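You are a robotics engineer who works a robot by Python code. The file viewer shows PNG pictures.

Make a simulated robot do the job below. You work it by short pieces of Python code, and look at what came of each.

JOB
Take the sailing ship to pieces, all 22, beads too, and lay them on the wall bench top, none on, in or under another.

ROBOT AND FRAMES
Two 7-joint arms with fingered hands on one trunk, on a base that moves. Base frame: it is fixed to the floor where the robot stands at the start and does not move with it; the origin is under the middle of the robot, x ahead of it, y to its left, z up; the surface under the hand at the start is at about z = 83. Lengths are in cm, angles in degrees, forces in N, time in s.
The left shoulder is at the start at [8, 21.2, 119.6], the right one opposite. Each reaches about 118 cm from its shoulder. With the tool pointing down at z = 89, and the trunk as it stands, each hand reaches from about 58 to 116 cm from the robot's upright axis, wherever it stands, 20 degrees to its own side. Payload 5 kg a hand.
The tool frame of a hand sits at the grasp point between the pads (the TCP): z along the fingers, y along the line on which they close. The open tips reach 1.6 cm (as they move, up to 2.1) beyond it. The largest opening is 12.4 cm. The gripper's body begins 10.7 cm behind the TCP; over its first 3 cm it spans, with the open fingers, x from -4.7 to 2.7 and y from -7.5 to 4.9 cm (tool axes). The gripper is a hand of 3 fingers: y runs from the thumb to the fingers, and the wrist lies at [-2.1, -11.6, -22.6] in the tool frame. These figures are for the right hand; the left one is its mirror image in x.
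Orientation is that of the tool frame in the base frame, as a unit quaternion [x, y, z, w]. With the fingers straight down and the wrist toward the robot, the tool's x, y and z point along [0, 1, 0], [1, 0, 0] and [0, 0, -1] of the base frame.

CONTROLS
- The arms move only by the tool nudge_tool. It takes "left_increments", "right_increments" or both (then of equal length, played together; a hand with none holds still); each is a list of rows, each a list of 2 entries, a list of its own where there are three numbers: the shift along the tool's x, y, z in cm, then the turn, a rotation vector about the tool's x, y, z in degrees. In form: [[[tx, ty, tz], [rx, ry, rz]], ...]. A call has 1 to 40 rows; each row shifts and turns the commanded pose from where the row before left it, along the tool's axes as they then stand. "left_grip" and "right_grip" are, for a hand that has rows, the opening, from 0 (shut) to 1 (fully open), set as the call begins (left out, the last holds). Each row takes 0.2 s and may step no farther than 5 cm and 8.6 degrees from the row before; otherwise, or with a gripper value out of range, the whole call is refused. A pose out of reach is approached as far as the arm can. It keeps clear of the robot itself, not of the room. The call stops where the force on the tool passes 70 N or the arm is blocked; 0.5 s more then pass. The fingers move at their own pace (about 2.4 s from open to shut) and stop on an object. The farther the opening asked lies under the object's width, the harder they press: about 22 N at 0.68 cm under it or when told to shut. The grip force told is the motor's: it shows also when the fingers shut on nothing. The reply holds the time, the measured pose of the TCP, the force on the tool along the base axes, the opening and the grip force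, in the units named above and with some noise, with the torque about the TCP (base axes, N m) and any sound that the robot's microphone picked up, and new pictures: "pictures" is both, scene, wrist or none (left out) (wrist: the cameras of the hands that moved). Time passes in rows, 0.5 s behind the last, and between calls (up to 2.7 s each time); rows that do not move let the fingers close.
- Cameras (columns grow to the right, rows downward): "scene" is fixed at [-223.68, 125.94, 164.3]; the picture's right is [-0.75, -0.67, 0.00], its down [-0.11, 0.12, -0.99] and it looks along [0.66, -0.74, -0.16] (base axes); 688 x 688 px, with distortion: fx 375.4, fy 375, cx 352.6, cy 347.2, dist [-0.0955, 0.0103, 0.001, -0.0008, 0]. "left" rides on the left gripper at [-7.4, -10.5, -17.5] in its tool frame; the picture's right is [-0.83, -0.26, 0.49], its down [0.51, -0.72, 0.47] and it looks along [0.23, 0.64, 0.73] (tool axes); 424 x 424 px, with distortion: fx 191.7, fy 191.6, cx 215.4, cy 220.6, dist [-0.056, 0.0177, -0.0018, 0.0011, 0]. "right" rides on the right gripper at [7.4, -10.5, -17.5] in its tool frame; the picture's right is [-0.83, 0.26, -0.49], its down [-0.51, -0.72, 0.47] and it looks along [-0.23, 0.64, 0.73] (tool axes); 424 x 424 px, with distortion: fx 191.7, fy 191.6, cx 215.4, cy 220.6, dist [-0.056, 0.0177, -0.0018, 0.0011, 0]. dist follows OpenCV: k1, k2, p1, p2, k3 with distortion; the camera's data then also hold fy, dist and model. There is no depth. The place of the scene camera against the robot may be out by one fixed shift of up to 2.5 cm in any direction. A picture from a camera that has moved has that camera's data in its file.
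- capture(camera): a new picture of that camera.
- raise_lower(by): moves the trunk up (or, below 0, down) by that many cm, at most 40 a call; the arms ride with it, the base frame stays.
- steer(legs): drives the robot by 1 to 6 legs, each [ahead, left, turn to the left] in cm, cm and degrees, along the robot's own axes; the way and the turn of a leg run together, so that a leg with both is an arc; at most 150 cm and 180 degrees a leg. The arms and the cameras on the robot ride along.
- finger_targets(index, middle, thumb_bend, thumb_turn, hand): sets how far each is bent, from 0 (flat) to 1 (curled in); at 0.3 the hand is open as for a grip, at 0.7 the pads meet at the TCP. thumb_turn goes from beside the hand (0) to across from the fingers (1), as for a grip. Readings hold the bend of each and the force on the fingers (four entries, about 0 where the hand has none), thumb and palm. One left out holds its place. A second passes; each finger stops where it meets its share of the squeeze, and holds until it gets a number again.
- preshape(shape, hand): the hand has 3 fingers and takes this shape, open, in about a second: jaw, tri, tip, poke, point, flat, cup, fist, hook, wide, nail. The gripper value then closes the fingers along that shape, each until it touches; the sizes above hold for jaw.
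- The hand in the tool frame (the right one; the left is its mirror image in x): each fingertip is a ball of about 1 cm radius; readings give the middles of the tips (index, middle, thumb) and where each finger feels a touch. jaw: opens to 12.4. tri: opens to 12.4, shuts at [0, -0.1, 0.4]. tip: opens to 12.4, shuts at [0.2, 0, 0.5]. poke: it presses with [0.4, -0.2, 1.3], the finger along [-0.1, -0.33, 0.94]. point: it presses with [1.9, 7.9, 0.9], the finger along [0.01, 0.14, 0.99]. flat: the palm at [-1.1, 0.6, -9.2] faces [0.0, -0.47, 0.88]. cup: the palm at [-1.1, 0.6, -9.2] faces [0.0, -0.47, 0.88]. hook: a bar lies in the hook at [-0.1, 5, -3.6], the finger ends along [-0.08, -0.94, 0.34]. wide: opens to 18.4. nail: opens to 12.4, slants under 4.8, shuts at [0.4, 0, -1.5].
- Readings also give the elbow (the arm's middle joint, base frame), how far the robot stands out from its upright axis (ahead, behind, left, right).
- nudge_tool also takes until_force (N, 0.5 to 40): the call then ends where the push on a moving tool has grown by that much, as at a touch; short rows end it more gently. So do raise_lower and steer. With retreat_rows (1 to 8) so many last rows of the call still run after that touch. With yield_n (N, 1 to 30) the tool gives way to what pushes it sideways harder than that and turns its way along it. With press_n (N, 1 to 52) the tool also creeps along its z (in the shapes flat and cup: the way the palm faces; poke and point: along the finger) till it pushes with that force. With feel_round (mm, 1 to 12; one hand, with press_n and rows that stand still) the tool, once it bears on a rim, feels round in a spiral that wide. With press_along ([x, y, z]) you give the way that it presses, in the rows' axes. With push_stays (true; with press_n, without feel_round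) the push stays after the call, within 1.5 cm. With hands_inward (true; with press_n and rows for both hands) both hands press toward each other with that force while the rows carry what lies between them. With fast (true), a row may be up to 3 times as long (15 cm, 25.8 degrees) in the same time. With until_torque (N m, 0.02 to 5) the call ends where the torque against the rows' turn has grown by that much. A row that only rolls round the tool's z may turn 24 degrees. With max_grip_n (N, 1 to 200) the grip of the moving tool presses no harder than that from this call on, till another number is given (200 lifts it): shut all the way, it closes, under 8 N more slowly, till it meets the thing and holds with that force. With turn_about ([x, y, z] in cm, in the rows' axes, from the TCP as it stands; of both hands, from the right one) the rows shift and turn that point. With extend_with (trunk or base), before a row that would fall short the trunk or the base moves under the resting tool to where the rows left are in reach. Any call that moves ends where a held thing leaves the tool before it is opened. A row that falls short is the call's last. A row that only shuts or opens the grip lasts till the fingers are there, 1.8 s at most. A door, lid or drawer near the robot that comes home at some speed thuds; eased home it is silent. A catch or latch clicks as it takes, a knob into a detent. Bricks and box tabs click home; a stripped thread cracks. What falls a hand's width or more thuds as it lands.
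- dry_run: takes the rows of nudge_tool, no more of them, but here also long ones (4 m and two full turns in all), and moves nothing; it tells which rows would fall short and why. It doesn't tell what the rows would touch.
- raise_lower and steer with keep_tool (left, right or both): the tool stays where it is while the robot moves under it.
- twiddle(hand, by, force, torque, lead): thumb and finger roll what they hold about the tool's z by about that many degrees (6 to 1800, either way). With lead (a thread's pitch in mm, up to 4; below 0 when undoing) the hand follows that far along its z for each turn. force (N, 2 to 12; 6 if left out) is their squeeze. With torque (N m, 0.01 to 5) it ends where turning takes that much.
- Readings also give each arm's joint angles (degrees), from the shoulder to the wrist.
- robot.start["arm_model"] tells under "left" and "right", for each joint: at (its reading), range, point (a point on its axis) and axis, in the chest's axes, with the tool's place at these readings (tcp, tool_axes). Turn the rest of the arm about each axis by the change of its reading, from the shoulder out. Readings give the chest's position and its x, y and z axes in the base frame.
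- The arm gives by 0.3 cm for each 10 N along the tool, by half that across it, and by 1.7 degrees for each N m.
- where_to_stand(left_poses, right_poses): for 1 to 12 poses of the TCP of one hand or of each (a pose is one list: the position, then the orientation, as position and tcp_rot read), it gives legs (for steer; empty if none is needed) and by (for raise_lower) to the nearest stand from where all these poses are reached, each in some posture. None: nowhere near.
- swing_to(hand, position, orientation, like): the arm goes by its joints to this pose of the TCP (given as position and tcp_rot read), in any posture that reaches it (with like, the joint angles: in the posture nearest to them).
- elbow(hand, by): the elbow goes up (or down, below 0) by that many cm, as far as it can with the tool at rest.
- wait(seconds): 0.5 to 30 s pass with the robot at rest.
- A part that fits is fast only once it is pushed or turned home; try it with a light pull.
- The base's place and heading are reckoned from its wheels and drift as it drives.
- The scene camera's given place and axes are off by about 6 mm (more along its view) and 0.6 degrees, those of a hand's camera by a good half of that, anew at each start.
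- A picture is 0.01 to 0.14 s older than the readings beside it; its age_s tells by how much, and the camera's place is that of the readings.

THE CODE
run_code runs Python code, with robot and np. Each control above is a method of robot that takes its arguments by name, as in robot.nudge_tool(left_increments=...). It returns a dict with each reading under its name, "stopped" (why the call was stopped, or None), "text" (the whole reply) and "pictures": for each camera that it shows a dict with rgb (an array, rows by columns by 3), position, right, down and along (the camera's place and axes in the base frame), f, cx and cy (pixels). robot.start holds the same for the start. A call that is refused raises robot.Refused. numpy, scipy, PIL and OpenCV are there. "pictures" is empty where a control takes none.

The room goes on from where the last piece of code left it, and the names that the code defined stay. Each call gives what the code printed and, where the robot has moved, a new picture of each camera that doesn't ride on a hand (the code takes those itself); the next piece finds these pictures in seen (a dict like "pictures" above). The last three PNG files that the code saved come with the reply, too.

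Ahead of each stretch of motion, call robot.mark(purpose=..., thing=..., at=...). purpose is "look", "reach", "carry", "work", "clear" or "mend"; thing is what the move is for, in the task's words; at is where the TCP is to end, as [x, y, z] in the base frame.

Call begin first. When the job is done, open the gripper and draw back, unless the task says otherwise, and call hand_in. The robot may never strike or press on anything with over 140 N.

Request:
begin()

```text
The code runs in /workdir/runs/start0.
time_s: 0.0
left_position: [67.58, 41.35, 117.25]
left_tcp_rot: [0.707, 0.707, 0.0, 0.0]
left_ft_force: [-0.3, 0.1, -0.7]
left_wrist_torque: [-0.01, -0.02, -0.01]
left_finger_gap: 12.37
left_grasp_force: 0.1
left_shape: jaw
left_bend: [0.3, 0.3, 0.3, 0.97]
left_finger forces: [0.0, 0.0, 0.0, 0.0, 0.0, 0.0]
left_fingertips: [[-0.96, 7.12, 0.41], [1.58, 7.19, 0.5], [0.02, -7.21, 0.21]]
left_joint angles: [83.7, 54.4, -10.7, 113.3, 60.6, -110.0, 26.7]
left_elbow: [32.97, 59.61, 105.32]
right_position: [67.45, -15.72, 115.48]
right_tcp_rot: [0.707, 0.707, 0.0, 0.001]
right_ft_force: [0.3, -0.1, 0.1]
right_wrist_torque: [0.01, -0.01, 0.01]
right_finger_gap: 12.38
right_grasp_force: 0.0
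right_shape: jaw
right_bend: [0.3, 0.3, 0.3, 0.97]
right_finger forces: [0.0, 0.1, 0.1, 0.1, 0.0, 0.1]
right_fingertips: [[0.89, 7.08, 0.41], [-1.61, 7.21, 0.45], [0.05, -7.25, 0.2]]
right_joint angles: [100.1, 38.8, -38.2, 121.3, 55.8, -115.2, 54.5]
right_elbow: [45.06, -49.42, 108.66]
trunk travel left (down, up): [-39.0, 17.3]
robot x, y, heading: [-0.07, -0.05, 0.1]
stands out: [77.1, 27.4, 69.2, 58.7]
chest position: [6.17, 0.03, 120.65]
chest axes: [[0.8633, 0.0, -0.5047], [0.0, 1.0, 0.0], [0.5047, 0.0, 0.8633]]
at 0 s; pictures: scene
```

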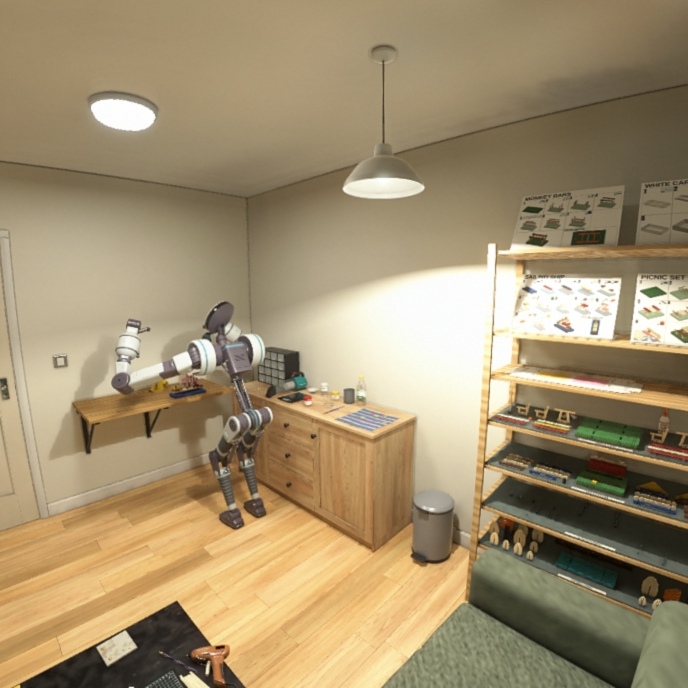

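```python
from PIL import Image
import json
print(robot.start.keys())
print(robot.start['arm_model'])
for c in ['left','right','scene']:
    r=robot.capture(camera=c)
    p=r['pictures'][c]
    print(c,{k:v for k,v in p.items() if k!='rgb'})
    globals()['P_'+c]=p
    im=Image.fromarray(p['rgb'])
    if c=='scene':
        im=im.crop((60,300,300,480)).resize((1200,900),Image.LANCZOS)
    else:
        im=im.resize((1060,1060),Image.LANCZOS)
    im.save(c+'.png')
```

```text
dict_keys(['stopped', 'text', 'time_s', 'left_position', 'left_tcp_rot', 'left_ft_force', 'left_wrist_torque', 'left_finger_gap', 'left_grasp_force', 'left_shape', 'left_bend', 'left_finger forces', 'left_fingertips', 'left_joint angles', 'left_elbow', 'right_position', 'right_tcp_rot', 'right_ft_force', 'right_wrist_torque', 'right_finger_gap', 'right_grasp_force', 'right_shape', 'right_bend', 'right_finger forces', 'right_fingertips', 'right_joint angles', 'right_elbow', 'trunk travel left (down, up)', 'robot x, y, heading', 'stands out', 'chest position', 'chest axes', 'pictures', 'arm_model'])
{'left': {'at': [83.68, 54.37, -10.74, 113.32, 60.62, -110.01, 26.66], 'range': [[-66.0, 170.0], [-23.0, 147.0], [-147.0, 147.0], [2.0, 144.0], [-164.0, 164.0], [-115.0, 115.0], [-172.0, 172.0]], 'point': [[2.0, 12.79, 0.0], [2.0, 21.17, 0.0], [10.31, 32.84, -0.92], [30.62, 59.67, 0.38], [33.02, 56.24, 14.34], [33.27, 43.59, 41.57], [38.35, 43.59, 39.45]], 'axis': [[0.0, -1.0, 0.0], [0.1102, 0.0, 0.9939], [-0.5789, -0.8128, 0.0642], [0.7732, -0.5723, -0.2732], [-0.0084, 0.4214, -0.9068], [-0.1731, -0.8938, -0.4138], [-0.9225, 0.0, 0.3859]], 'slides': [False, False, False, False, False, False, False], 'tcp': [54.65, 41.45, 27.95], 'tool_axes': [[-0.0001, 1.0, -0.0002], [0.8634, 0.0002, 0.5045], [0.5045, -0.0002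, -0.8634]]}, 'right': {'at': [100.07, 38.8, -38.2, 121.25, 55.82, -115.17, 54.54], 'range': [[-66.0, 170.0], [-23.0, 147.0], [-147.0, 147.0], [2.0, 144.0], [-164.0, 164.0], [-115.0, 115.0], [-172.0, 172.0]], 'point': [[2.0, -12.8, 0.0], [2.0, -21.17, 0.0], [13.01, -30.17, 1.96], [39.58, -49.42, 9.54], [39.72, -40.03, 20.7], [34.02, -17.9, 40.18], [39.1, -17.9, 38.05]], 'axis': [[0.0, -1.0, 0.0], [0.1749, 0.0, -0.9846], [0.7673, -0.6266, 0.1363], [-0.593, -0.6125, 0.5227], [-0.1895, 0.7371, 0.6487], [0.3141, -0.5804, 0.7513], [0.9226, -0.0001, -0.3859]], 'slides': [False, False, False, False, False, False, False], 'tcp': [55.4, -15.76, 26.55], 'tool_axes': [[0.0003, 1.0, 0.0003], [0.8634, -0.0004, 0.5046], [0.5046, 0.0001, -0.8634]]}}
left {'position': array([ 57.01,  34.02, 134.62]), 'right': array([-0.2602, -0.8304, -0.4926]), 'down': array([-0.7205,  0.5065, -0.4735]), 'along': array([ 0.6428,  0.2318, -0.7302]), 'f': 191.7, 'cx': 215.4, 'cy': 220.6, 'fy': 191.6, 'dist': array([-0.056 ,  0.0177, -0.0018,  0.0011,  0.    ]), 'model': 'radial', 'age_s': 0.118}
right {'position': array([ 56.98,  -8.31, 133.03]), 'right': array([ 0.2614, -0.8299,  0.4929]), 'down': array([-0.7217, -0.5071, -0.471 ]), 'along': array([ 0.6409, -0.2326, -0.7315]), 'f': 191.7, 'cx': 215.4, 'cy': 220.6, 'fy': 191.6, 'dist': array([-0.056 ,  0.0177, -0.0018,  0.0011,  0.    ]), 'model': 'radial', 'age_s': 0.122}
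scene {'position': array([-223.68,  125.94,  164.3 ]), 'right': array([-0.7453, -0.6667,  0.    ]), 'down': array([-0.1058,  0.1183, -0.9873]), 'along': array([ 0.6583, -0.7359, -0.1588]), 'f': 375.4, 'cx': 352.6, 'cy': 347.2, 'fy': 375.0, 'dist': array([-0.0955,  0.0103,  0.001 , -0.0008,  0.    ]), 'model': 'radial', 'age_s': 0.107}
at 0 s; pictures: left.png, right.png, scene.png
```

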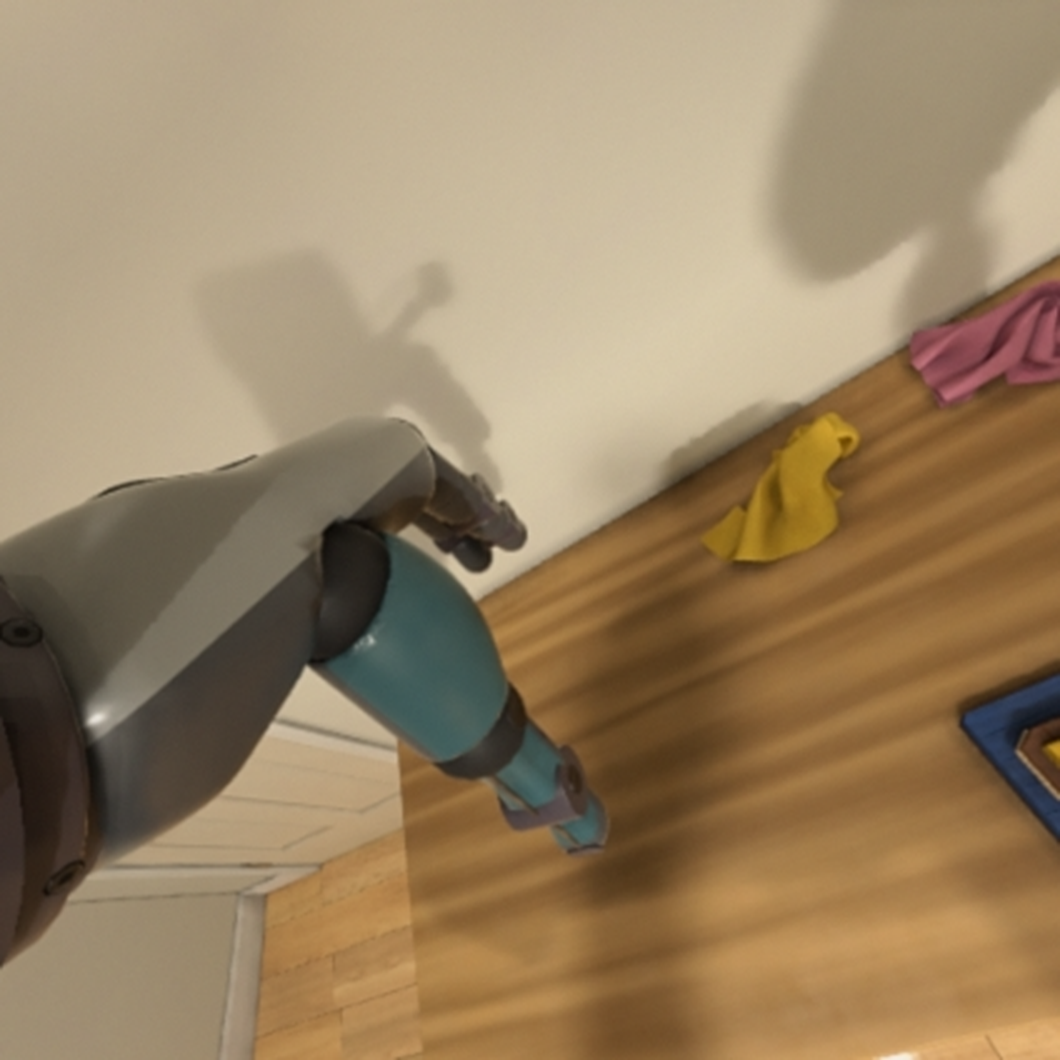

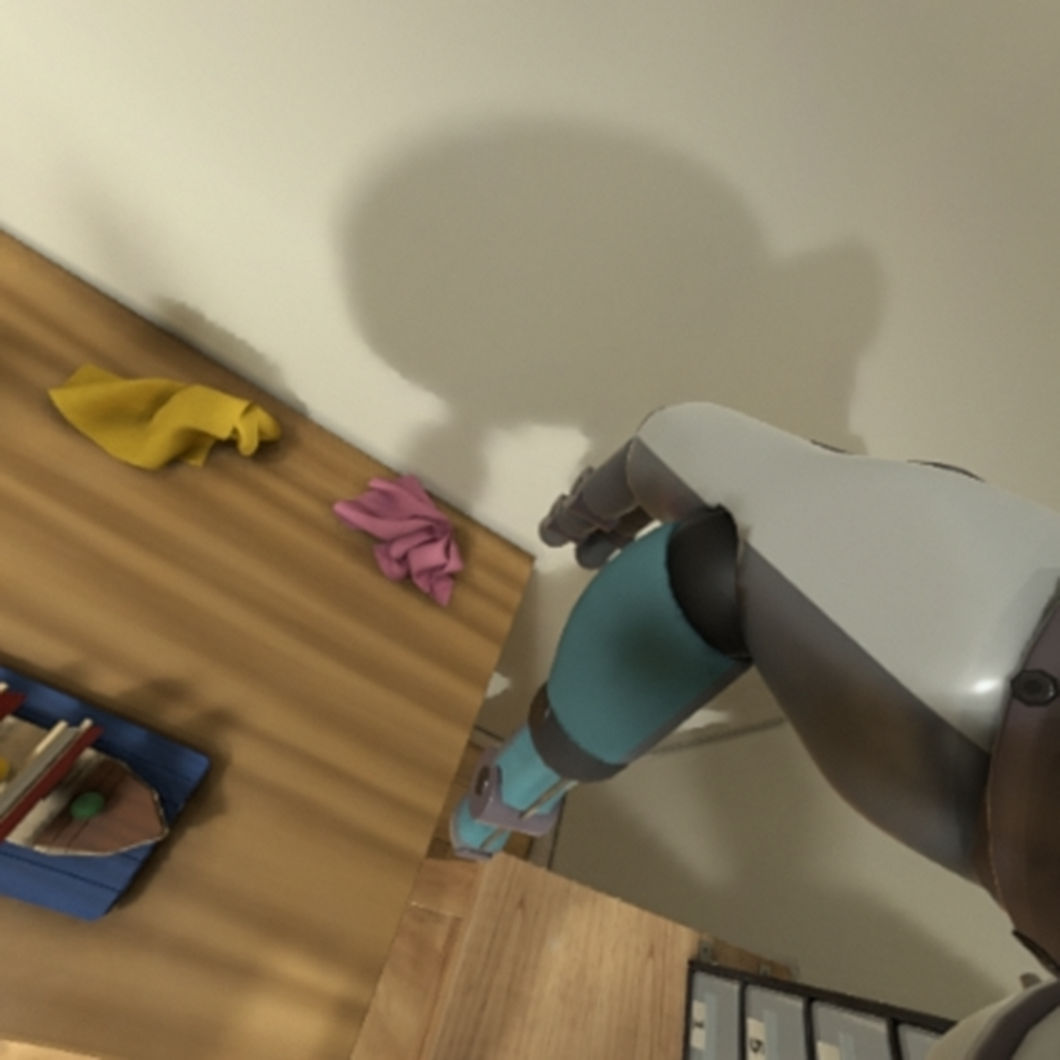

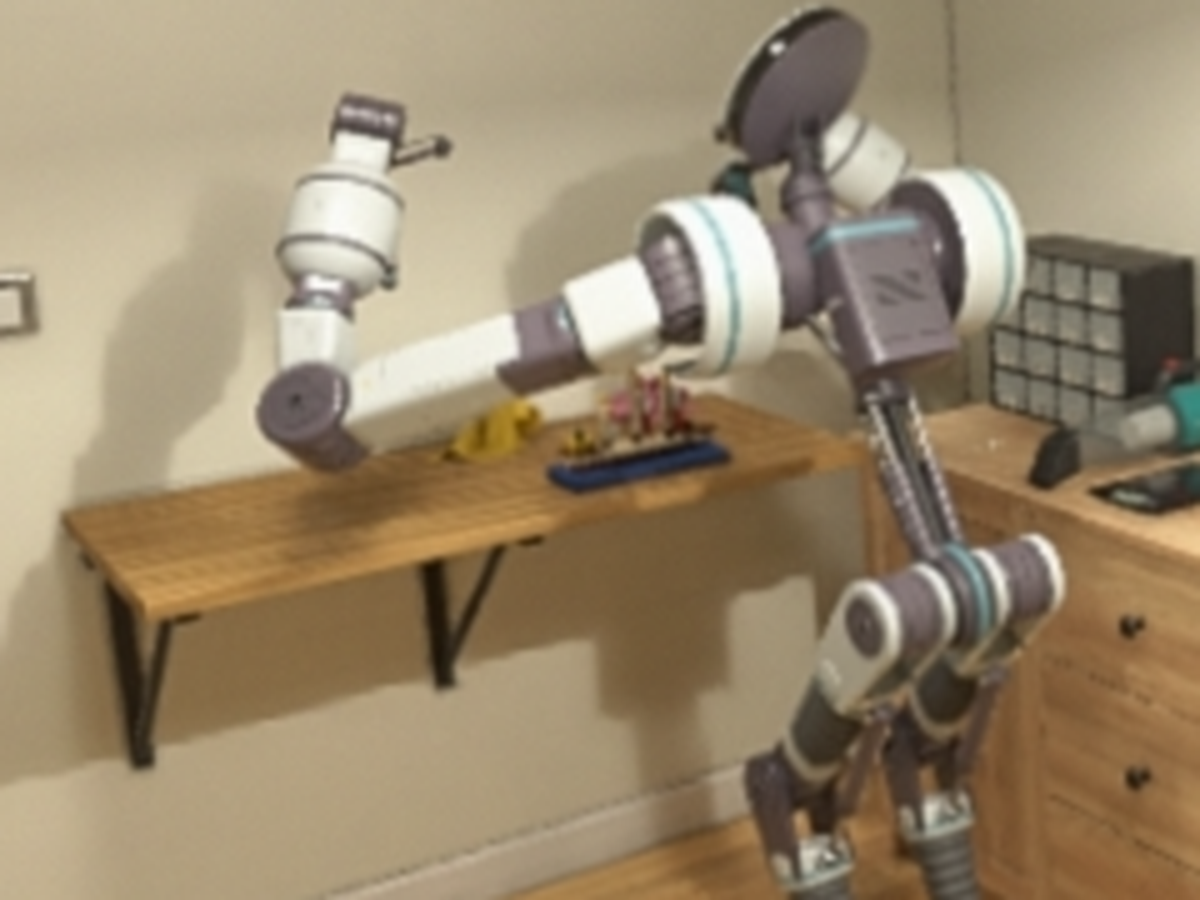

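```python
import cv2
def avg(cam,n=6):
    ps=[robot.capture(camera=cam)['pictures'][cam] for i in range(n)]
    p=dict(ps[-1]); p['rgb']=np.mean([q['rgb'].astype(float) for q in ps],0)
    return p
def show(p,name,box=None,s=None,gain=1):
    a=np.clip(p['rgb']*gain,0,255).astype(np.uint8)
    im=Image.fromarray(a)
    if box: im=im.crop(box)
    if s is None: s=1100/max(im.size)
    im=im.resize((int(im.size[0]*s),int(im.size[1]*s)),Image.LANCZOS)
    im.save(name)
S=avg('scene',10)
show(S,'a.png',(505,265,630,345))
show(S,'b.png',(145,365,225,410))
```

```text
at 0 s; pictures: a.png, b.png
```

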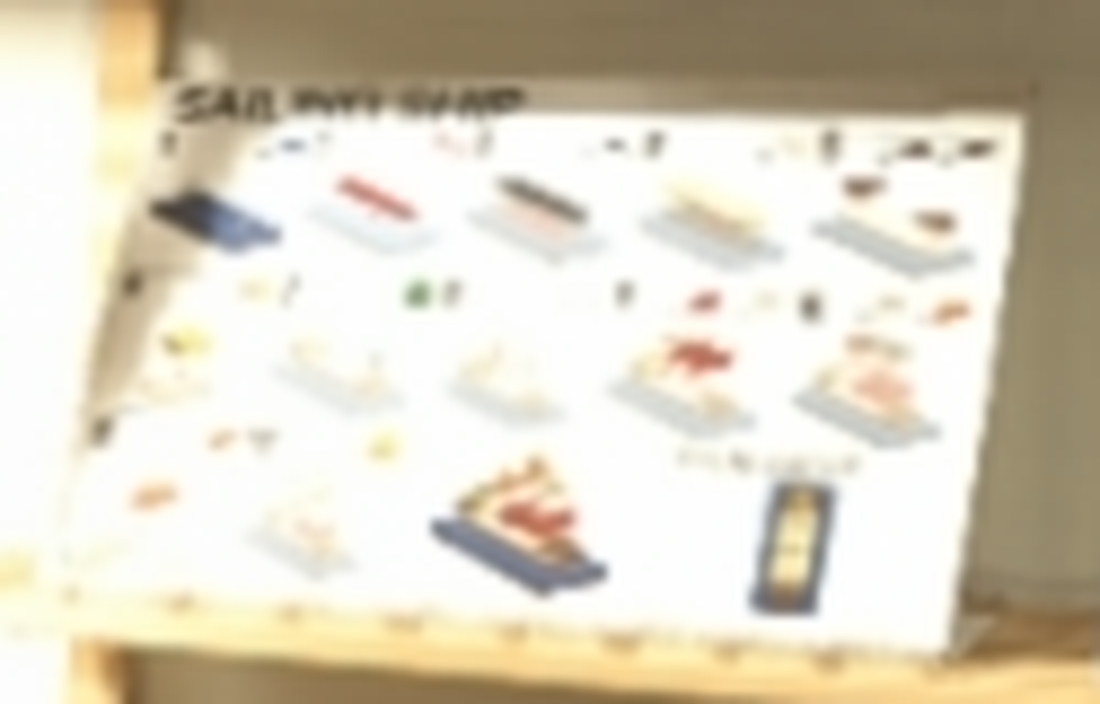

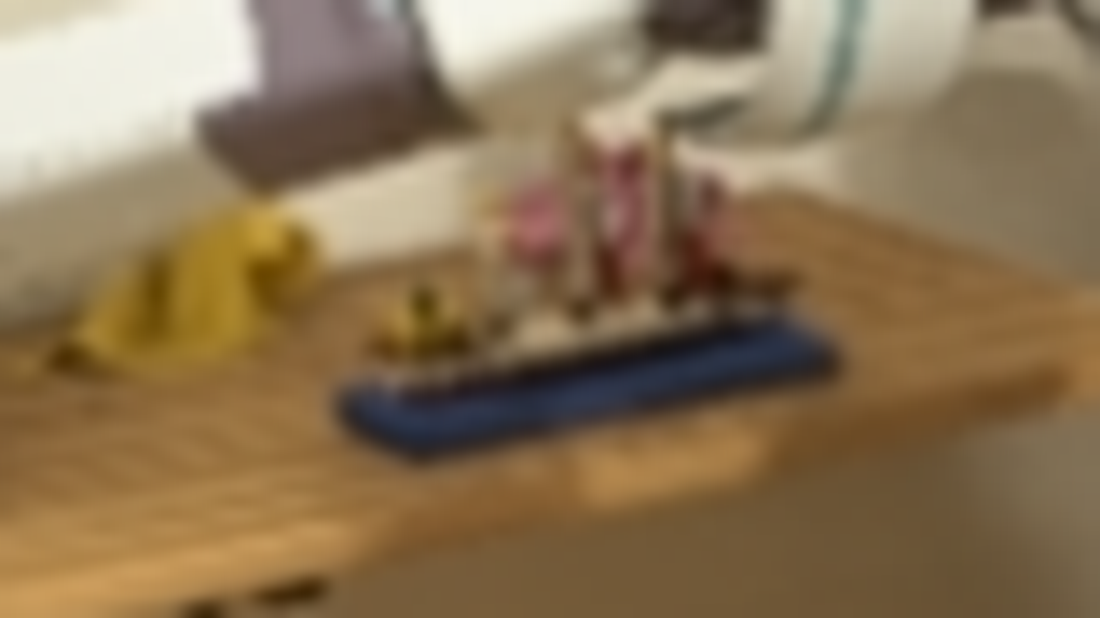

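```python
from scipy.spatial.transform import Rotation as Rot, Slerp
def Kof(p): return np.array([[p['f'],0,p['cx']],[0,p['fy'],p['cy']],[0,0,1.]])
def Rof(p): return np.array([p['right'],p['down'],p['along']])
def ray(p,u,v):
    n=cv2.undistortPointsIter(np.array([[[u,v]]],float),Kof(p),np.array(p['dist'],float),None,None,(3,100,1e-9))[0,0]
    d=Rof(p).T@np.array([n[0],n[1],1.]); return d/np.linalg.norm(d)
def onz(p,u,v,z):
    d=ray(p,u,v); o=np.array(p['position']); return o+d*(z-o[2])/d[2]
def proj(p,X):
    X=np.atleast_2d(np.array(X,float)); c=(X-p['position'])@Rof(p).T
    x=c[:,0]/c[:,2]; y=c[:,1]/c[:,2]; k1,k2,p1,p2,k3=p['dist']; r2=x*x+y*y
    f=1+k1*r2+k2*r2**2+k3*r2**3
    xd=x*f+2*p1*x*y+p2*(r2+2*x*x); yd=y*f+p1*(r2+2*y*y)+2*p2*x*y
    o=np.stack([p['f']*xd+p['cx'],p['fy']*yd+p['cy']],1)
    o[(c[:,2]<0.5)|(r2>9)]=-1e4
    return o
def tri(obs):
    A=np.zeros((3,3));b=np.zeros(3)
    for p,u,v in obs:
        d=ray(p,u,v);M=np.eye(3)-np.outer(d,d);A+=M;b+=M@p['position']
    X=np.linalg.solve(A,b)
    return X,[np.round(proj(p,X)[0]-[u,v],1) for p,u,v in obs]
np.set_printoptions(precision=2,suppress=True,linewidth=150)
def ortho(p,z,xr,yr,s=10,grid=5,name=None,gain=1):
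    # image: up = +x, left = +y
    xs=np.arange(xr[1],xr[0],-1/s); ys=np.arange(yr[1],yr[0],-1/s)
    Y,X=np.meshgrid(ys,xs)
    uv=proj(p,np.stack([X.ravel(),Y.ravel(),np.full(X.size,z)],1)).reshape(X.shape+(2,)).astype(np.float32)
    im=cv2.remap(np.clip(p['rgb']*gain,0,255).astype(np.uint8),uv[...,0],uv[...,1],cv2.INTER_CUBIC)
    if grid:
        ov=im.copy()
        for x in np.arange(np.ceil(xr[0]/grid)*grid,xr[1],grid):
            r=int(round((xr[1]-x)*s)); cv2.line(ov,(0,r),(im.shape[1],r),(255,255,255),1)
        for y in np.arange(np.ceil(yr[0]/grid)*grid,yr[1],grid):
            c=int(round((yr[1]-y)*s)); cv2.line(ov,(c,0),(c,im.shape[0]),(255,255,255),1)
        im=cv2.addWeighted(ov,0.3,im,0.7,0)
        for x in np.arange(np.ceil(xr[0]/grid)*grid,xr[1],grid):
            r=int(round((xr[1]-x)*s)); cv2.putText(im,'%g'%x,(2,r-2),0,0.45,(0,255,255),1)
        for y in np.arange(np.ceil(yr[0]/grid)*grid,yr[1],grid):
            c=int(round((yr[1]-y)*s)); cv2.putText(im,'%g'%y,(c+2,12),0,0.45,(0,255,255),1)
    if name: Image.fromarray(im).save(name)
    return im
L0=avg('left');R0=avg('right')
a=ortho(L0,83,(35,105),(-50,100),8);b=ortho(R0,83,(35,105),(-50,100),8)
Image.fromarray(np.vstack([a,b])).save('a.png')
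show(R0,'b.png',(0,250,110,380),gain=1.4)
print(tri([(L0,705/2.5,540/2.5),(R0,50/2.5,392/2.5)]))
print(tri([(L0,912/2.5,335/2.5),(R0,335/2.5,505/2.5)]))
```

```text
(array([86.89, 29.93, 83.87]), [array([4.4, 6. ]), array([ 4.6, -7.3])])
(array([90.87,  1.21, 88.99]), [array([10.6, 10.5]), array([  5.3, -12.8])])
at 0 s; pictures: a.png, b.png
```

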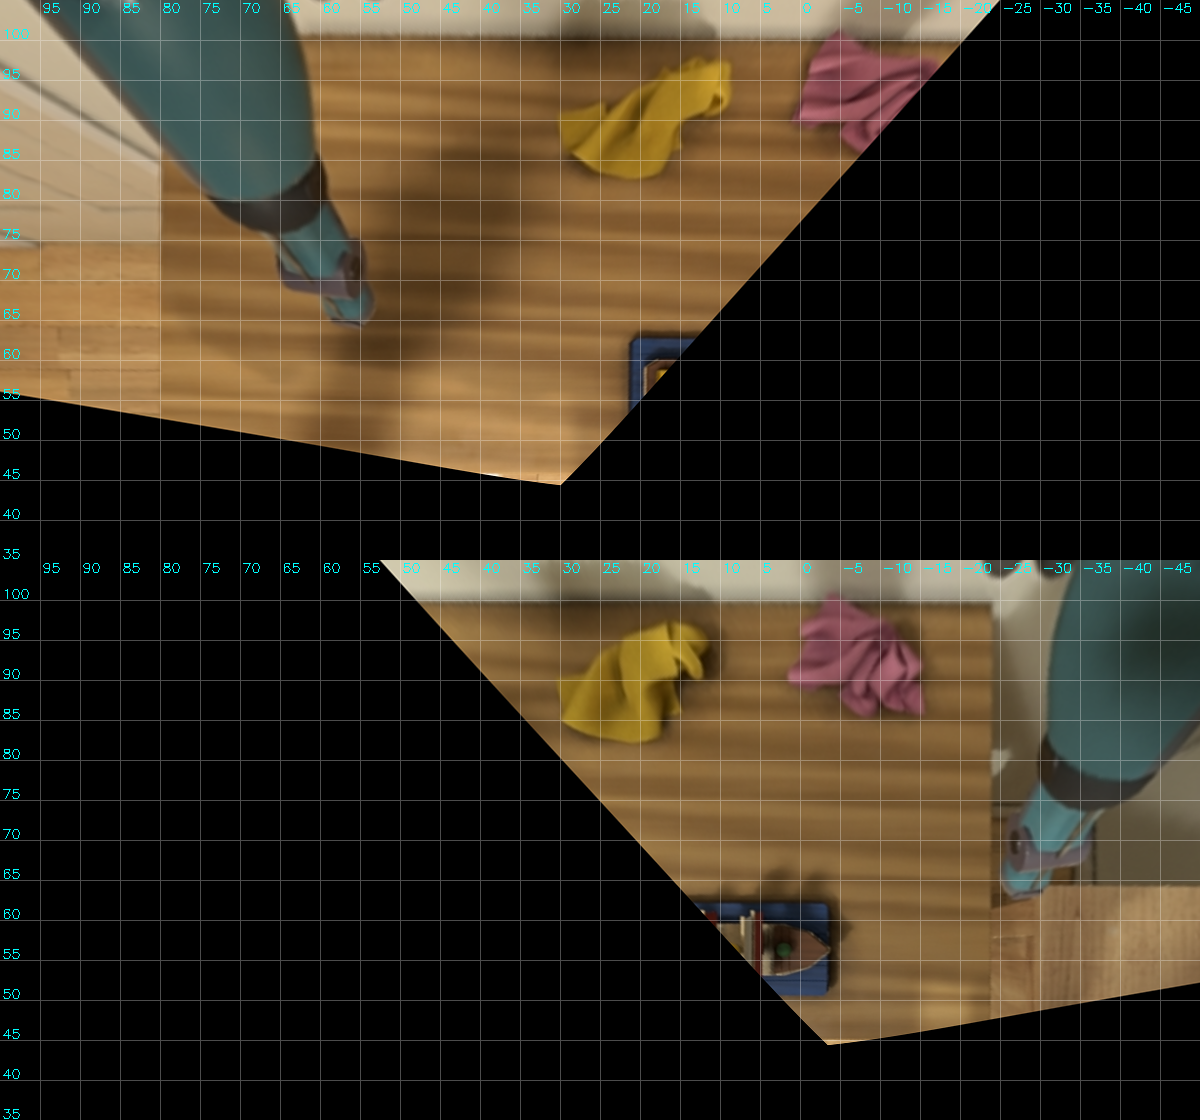

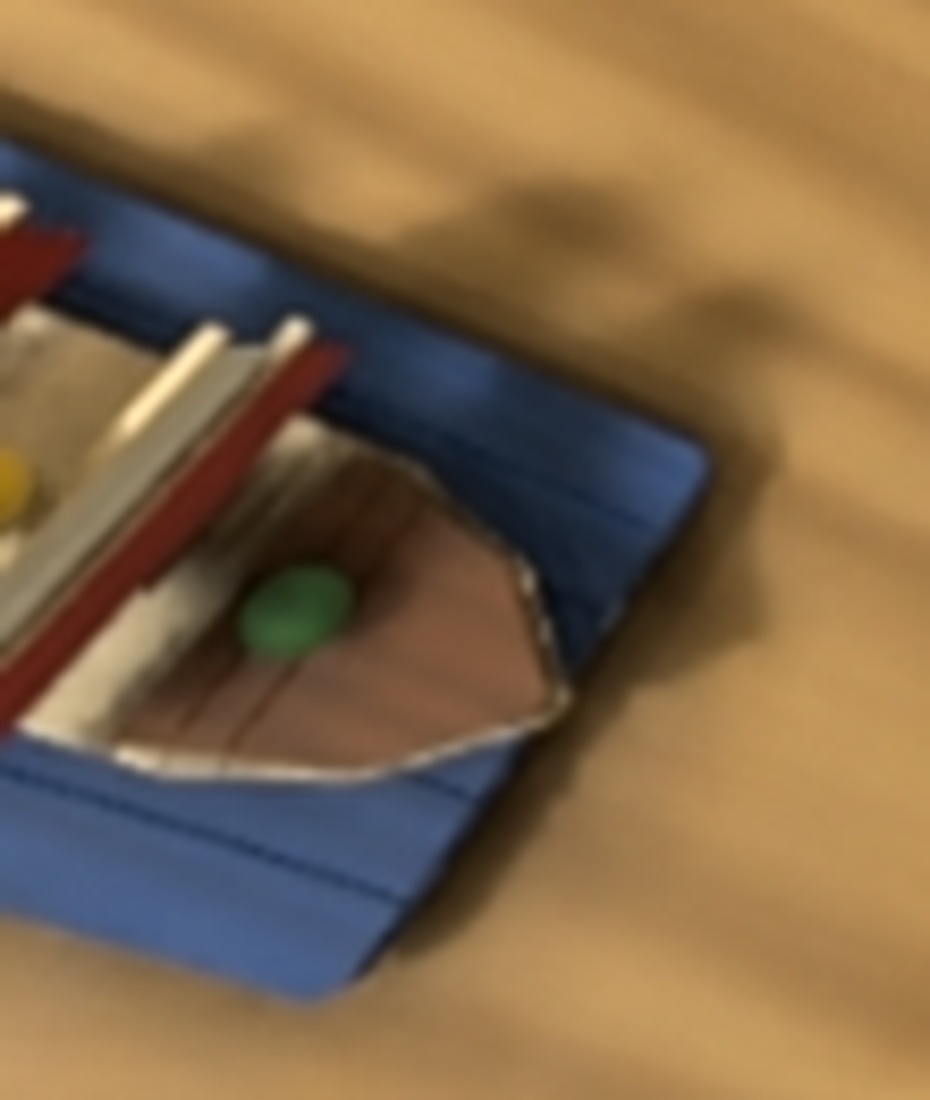

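```python
show(S,'a.png',(200,330,420,470),s=5)
show(R0,'b.png',(130,280,424,424),s=4,gain=1.3)
r=robot.dry_run(right_increments=[[[0,-5,0],[0,0,0]]])
print(r['text'])
print({k:v for k,v in r.items() if k not in('text','pictures')})
```

```text
every row is in reach
right fingertips at the last pose, as now bent (base frame): [[69.6, -14.9, 115.1], [69.7, -17.4, 115.0], [55.3, -15.8, 115.3]]
{'stopped': None, 'every row is in reach': '', 'right fingertips at the last pose, as now bent (base frame)': [[69.6, -14.9, 115.1], [69.7, -17.4, 115.0], [55.3, -15.8, 115.3]]}
at 0 s; pictures: scene, a.png, b.png
```

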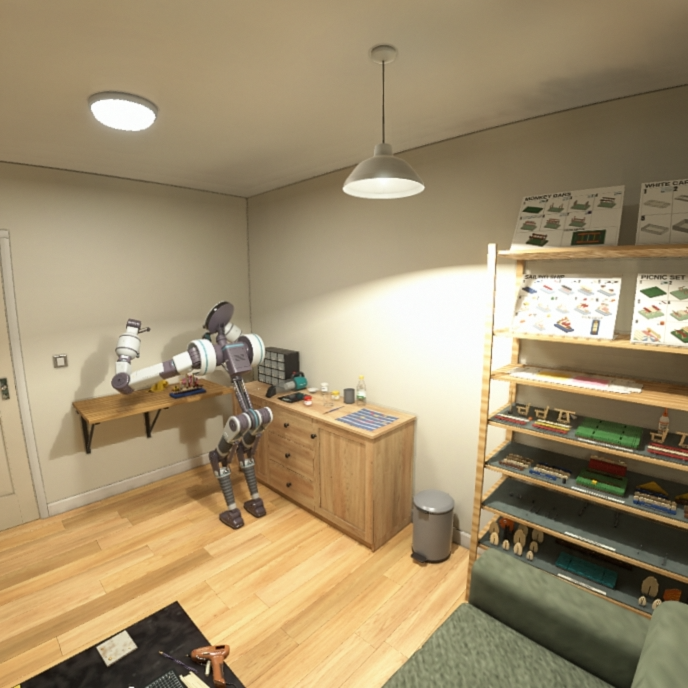

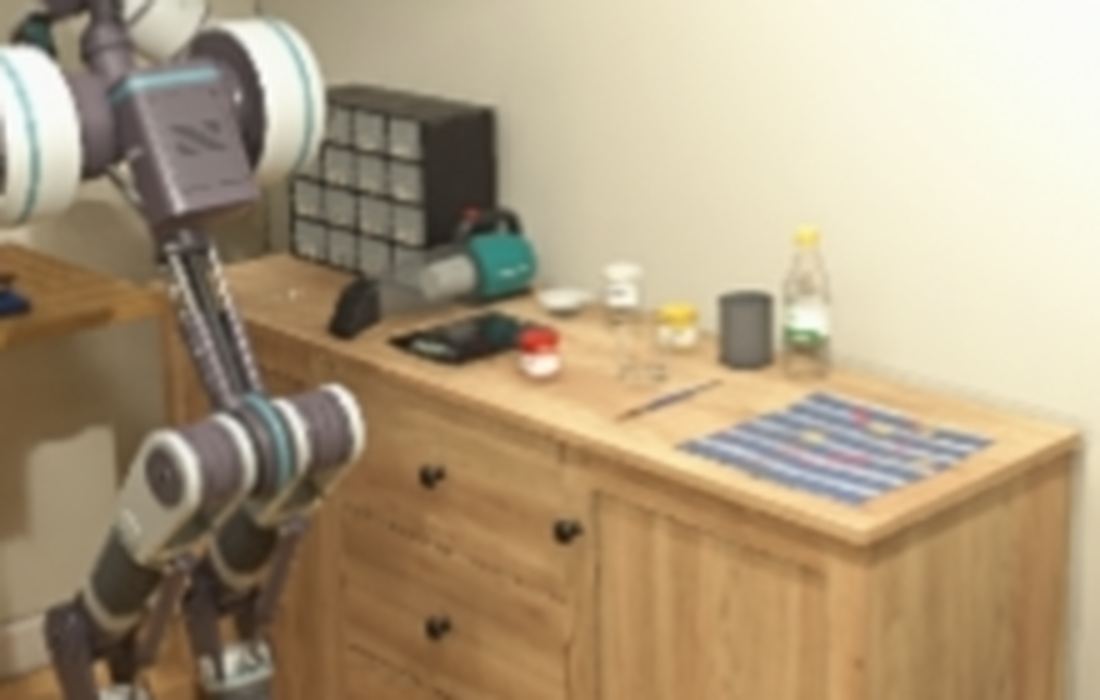

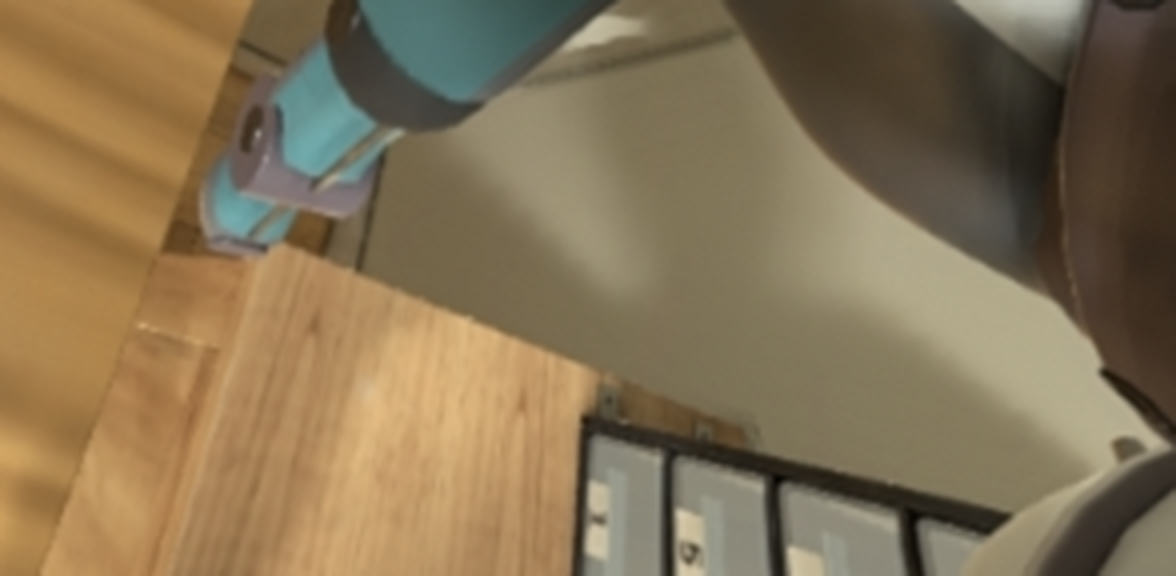

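```python
X,e=tri([(S,200+293/5,330+255/5),(R0,130+585/4,280+420/4)]);print('organizer bottom far front',X,e)
z=X[2]
for n,(u,v) in dict(sb_near=(862,540),sb_near_back=(1082,432),org_front_near=(425,285),vac=(345,335),bottle=(805,372)).items():
    print(n,onz(S,200+u/5,330+v/5,z))
Q=[0.7071,0.7071,0,0]
for hand in ['left','right']:
  for pos in [[56.5,2,90],[56.5,18,90],[56.5,10,100]]:
    r=robot.where_to_stand(**{hand+'_poses':[pos+Q]}); print(hand,pos,r['text'])
```

```text
organizer bottom far front [ 61.12 -62.55  78.96] [array([-1.1,  1.1]), array([4.6, 3. ])]
sb_near [-96.88 -32.83  78.96]
sb_near_back [-96.12 -80.66  78.96]
org_front_near [ 29.09 -68.98  78.96]
vac [ 14.5  -41.68  78.96]
bottle [-51.33 -76.    78.96]
left [56.5, 2, 90] legs: []
by: 0.0
left [56.5, 18, 90] legs: []
by: 0.0
left [56.5, 10, 100] legs: []
by: 0.0
right [56.5, 2, 90] legs: []
by: 0.0
right [56.5, 18, 90] legs: []
by: 0.0
right [56.5, 10, 100] legs: []
by: 0.0
at 0 s; pictures: scene
```

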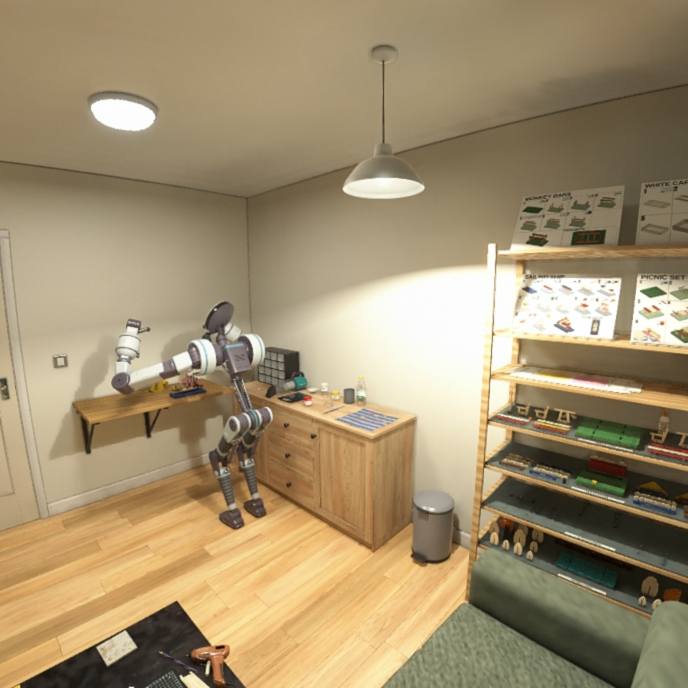

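```python
from scipy.optimize import least_squares
AM=robot.start['arm_model']
def fk(hand,q,chest=None,allpts=False):
    m=AM[hand]; 
    if chest is None: chest=CH
    R=np.eye(3);t=np.zeros(3);pts=[]
    for i in range(7):
        a=np.array(m['axis'][i]);p=np.array(m['point'][i])
        pts.append(R@p+t)
        Ri=Rot.from_rotvec(a/np.linalg.norm(a)*np.radians(q[i]-m['at'][i])).as_matrix()
        t=R@(p-Ri@p)+t; R=R@Ri
    P=R@np.array(m['tcp'])+t; T=R@np.array(m['tool_axes']).T
    c,C=chest
    if allpts: return c+C@P,C@T,[c+C@x for x in pts]
    return c+C@P,C@T
CH=(np.array(robot.start['chest position']),np.array(robot.start['chest axes']).T)
for h in ['left','right']:
    P,T,pts=fk(h,AM[h]['at'],allpts=True);print(P,T,np.array(pts))
R_DOWN=np.array([[0,1,0],[1,0,0],[0,0,-1.]]).T
def ik(hand,P,T,q0,chest=None,ez=None):
    lo,hi=np.array(AM[hand]['range']).T
    def f(q):
        p,t,pts=fk(hand,q,chest,True)
        e=list(p-P)+list(np.degrees(Rot.from_matrix(t@T.T).as_rotvec())*0.5)
        e+=list(0.002*(q-q0))
        if ez is not None: e.append(0.05*(pts[3][2]-ez))
        return e
    s=least_squares(f,np.clip(q0,lo+.1,hi-.1),bounds=(lo,hi))
    p,t,pts=fk(hand,s.x,chest,True)
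    return s.x,np.linalg.norm(s.fun[:6]),pts[3]
for off in [(-10,15),(-20,15),(-28,15)]:
  ch=(CH[0]+[off[0],off[1],0],CH[1])
  for P in [[56.5,2,88],[56.5,18,100],[78,-15,85],[50,-15,85]]:
    for ez in [90,115]:
        q,e,el=ik('right',np.array(P),R_DOWN,np.array(AM['right']['at']),ch,ez);print(off,P,np.round(q),round(e,2),el)
```

```text
[ 67.46  41.48 117.2 ] [[-0.  1. -0.]
 [ 1.  0. -0.]
 [-0. -0. -1.]] [[  7.9   12.82 119.64]
 [  7.9   21.2  119.64]
 [ 14.61  32.87 114.65]
 [ 32.8   59.7  105.52]
 [ 41.91  56.27 116.36]
 [ 55.87  43.62 139.75]
 [ 59.19  43.62 135.35]]
[ 67.4  -15.73 115.61] [[ 0.  1. -0.]
 [ 1. -0.  0.]
 [ 0. -0. -1.]] [[  7.9  -12.77 119.64]
 [  7.9  -21.14 119.64]
 [ 18.39 -30.14 115.78]
 [ 45.15 -49.39 108.91]
 [ 50.91 -40.   118.47]
 [ 55.82 -17.87 138.17]
 [ 59.13 -17.87 133.76]]
(-10, 15) [56.5, 2, 88] [ 68.  37. -40. 126.  29. -99.  51.] 0.0 [ 24.04 -33.44  90.1 ]
(-10, 15) [56.5, 2, 88] [112.  52. -93. 126.  44. -77.  80.] 0.0 [ 29.83 -41.6  114.66]
(-10, 15) [56.5, 18, 100] [  88.   20.  -51.  120.   32. -115.   63.] 0.05 [ 38.05 -19.99  97.34]
(-10, 15) [56.5, 18, 100] [113.  31. -78. 120.  51. -98.  83.] 0.0 [ 40.55 -27.55 114.81]
(-10, 15) [78, -15, 85] [ 71.  31. -23.  89.  30. -82.  19.] 0.0 [ 27.61 -29.71  90.26]
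(-10, 15) [78, -15, 85] [112.  52. -92.  89.  57. -54.  49.] 0.0 [ 30.02 -41.41 114.58]
(-10, 15) [50, -15, 85] [ 41.  51. -12. 133.  36. -87.  38.] 0.0 [  6.84 -42.85  90.08]
(-10, 15) [50, -15, 85] [ 98.  76. -84. 133.  42. -64.  67.] 0.0 [ 11.69 -51.79 114.47]
(-20, 15) [56.5, 2, 88] [ 72.  31. -38. 111.  27. -94.  43.] 0.0 [ 18.11 -28.91  90.14]
(-20, 15) [56.5, 2, 88] [112.  47. -91. 111.  47. -71.  72.] 0.0 [ 23.02 -38.44 114.67]
(-20, 15) [56.5, 18, 100] [  79.    5.  -33.  106.   11. -113.   36.] 0.0 [25.97 -8.21 90.53]
(-20, 15) [56.5, 18, 100] [113.  28. -78. 106.  50. -90.  73.] 0.0 [ 31.46 -25.64 114.8 ]
(-20, 15) [78, -15, 85] [ 79.  14.  -7.  68.  15. -79.   1.] 0.0 [ 25.12 -17.27  91.49]
(-20, 15) [78, -15, 85] [113.  41. -93.  68.  66. -50.  38.] 0.0 [ 26.25 -34.5  114.53]
(-20, 15) [50, -15, 85] [ 54.  47. -20. 119.  36. -86.  34.] 0.0 [  4.71 -40.01  90.11]
(-20, 15) [50, -15, 85] [106.  68. -89. 119.  47. -61.  62.] 0.0 [  8.56 -49.13 114.53]
(-28, 15) [56.5, 2, 88] [ 75.  24. -34.  98.  24. -91.  34.] 0.0 [ 13.44 -23.78  90.22]
(-28, 15) [56.5, 2, 88] [113.  41. -91.  98.  50. -67.  65.] 0.0 [ 17.89 -35.01 114.67]
(-28, 15) [56.5, 18, 100] [  80.   -4.  -22.   93.    1. -106.   23.] 0.0 [18.36 -1.13 91.41]
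(-28, 15) [56.5, 18, 100] [113.  24. -77.  93.  50. -85.  65.] 0.0 [ 24.64 -22.76 114.8 ]
(-28, 15) [78, -15, 85] [ 91.   8.  -0.  44.   8. -68.  -6.] 0.05 [ 22.99 -12.65  99.6 ]
(-28, 15) [78, -15, 85] [114.  28. -93.  44.  77. -46.  22.] 0.0 [ 23.43 -25.56 114.27]
(-28, 15) [50, -15, 85] [ 63.  41. -24. 107.  35. -84.  29.] 0.0 [  2.54 -36.45  90.15]
(-28, 15) [50, -15, 85] [109.  61. -91. 107.  51. -58.  57.] 0.0 [  5.74 -46.23 114.57]
at 0 s; pictures: none, as the robot has not moved
```

```python
robot.mark(purpose="reach",thing="sailing ship",at=[49.5,4.3,115.5])
r=robot.steer(legs=[[-18,20,0]])
print(r['text'])
ST=r
R1=avg('right');L1=avg('left')
show(R1,'a.png');show(L1,'b.png')
uv=proj(R1,[56.5,9,88])[0];print(uv)
show(R1,'c.png',(int(uv[0]-70),int(uv[1]-70),int(uv[0]+70),int(uv[1]+70)),gain=1.3)
```

```text
time_s: 2.9
left_position: [49.38, 62.11, 117.17]
left_tcp_rot: [0.705, 0.709, 0.0, 0.0]
left_ft_force: [0.4, 0.1, 0.4]
left_wrist_torque: [-0.02, -0.04, -0.04]
left_finger_gap: 12.37
left_grasp_force: 0.0
left_shape: jaw
left_bend: [0.3, 0.3, 0.3, 0.97]
left_finger forces: [0.0, 0.1, 0.0, 0.0, 0.0, 0.0]
left_fingertips: [[-0.96, 7.12, 0.41], [1.58, 7.19, 0.5], [0.02, -7.21, 0.21]]
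left_joint angles: [83.7, 54.4, -10.7, 113.3, 60.6, -110.0, 26.7]
left_elbow: [14.73, 80.34, 105.55]
right_position: [49.7, 4.95, 115.46]
right_tcp_rot: [0.706, 0.708, 0.001, 0.0]
right_ft_force: [-0.4, 0.3, 0.1]
right_wrist_torque: [-0.06, 0.02, 0.01]
right_finger_gap: 12.39
right_grasp_force: 0.1
right_shape: jaw
right_bend: [0.3, 0.3, 0.3, 0.97]
right_finger forces: [0.0, 0.1, 0.0, 0.1, 0.0, 0.0]
right_fingertips: [[0.89, 7.08, 0.41], [-1.61, 7.21, 0.45], [0.05, -7.25, 0.2]]
right_joint angles: [100.1, 38.8, -38.2, 121.3, 55.8, -115.2, 54.5]
right_elbow: [27.69, -28.76, 108.77]
trunk travel left (down, up): [-39.0, 17.3]
robot x, y, heading: [-18.21, 20.25, 0.3]
stands out: [77.1, 27.4, 69.3, 58.7]
chest position: [-11.66, 20.42, 120.5]
chest axes: [[0.8634, 0.0037, -0.5044], [-0.0045, 1.0, -0.0004], [0.5044, 0.0026, 0.8634]]
[152.8  264.02]
at 3 s; pictures: scene, a.png, b.png, c.png
```

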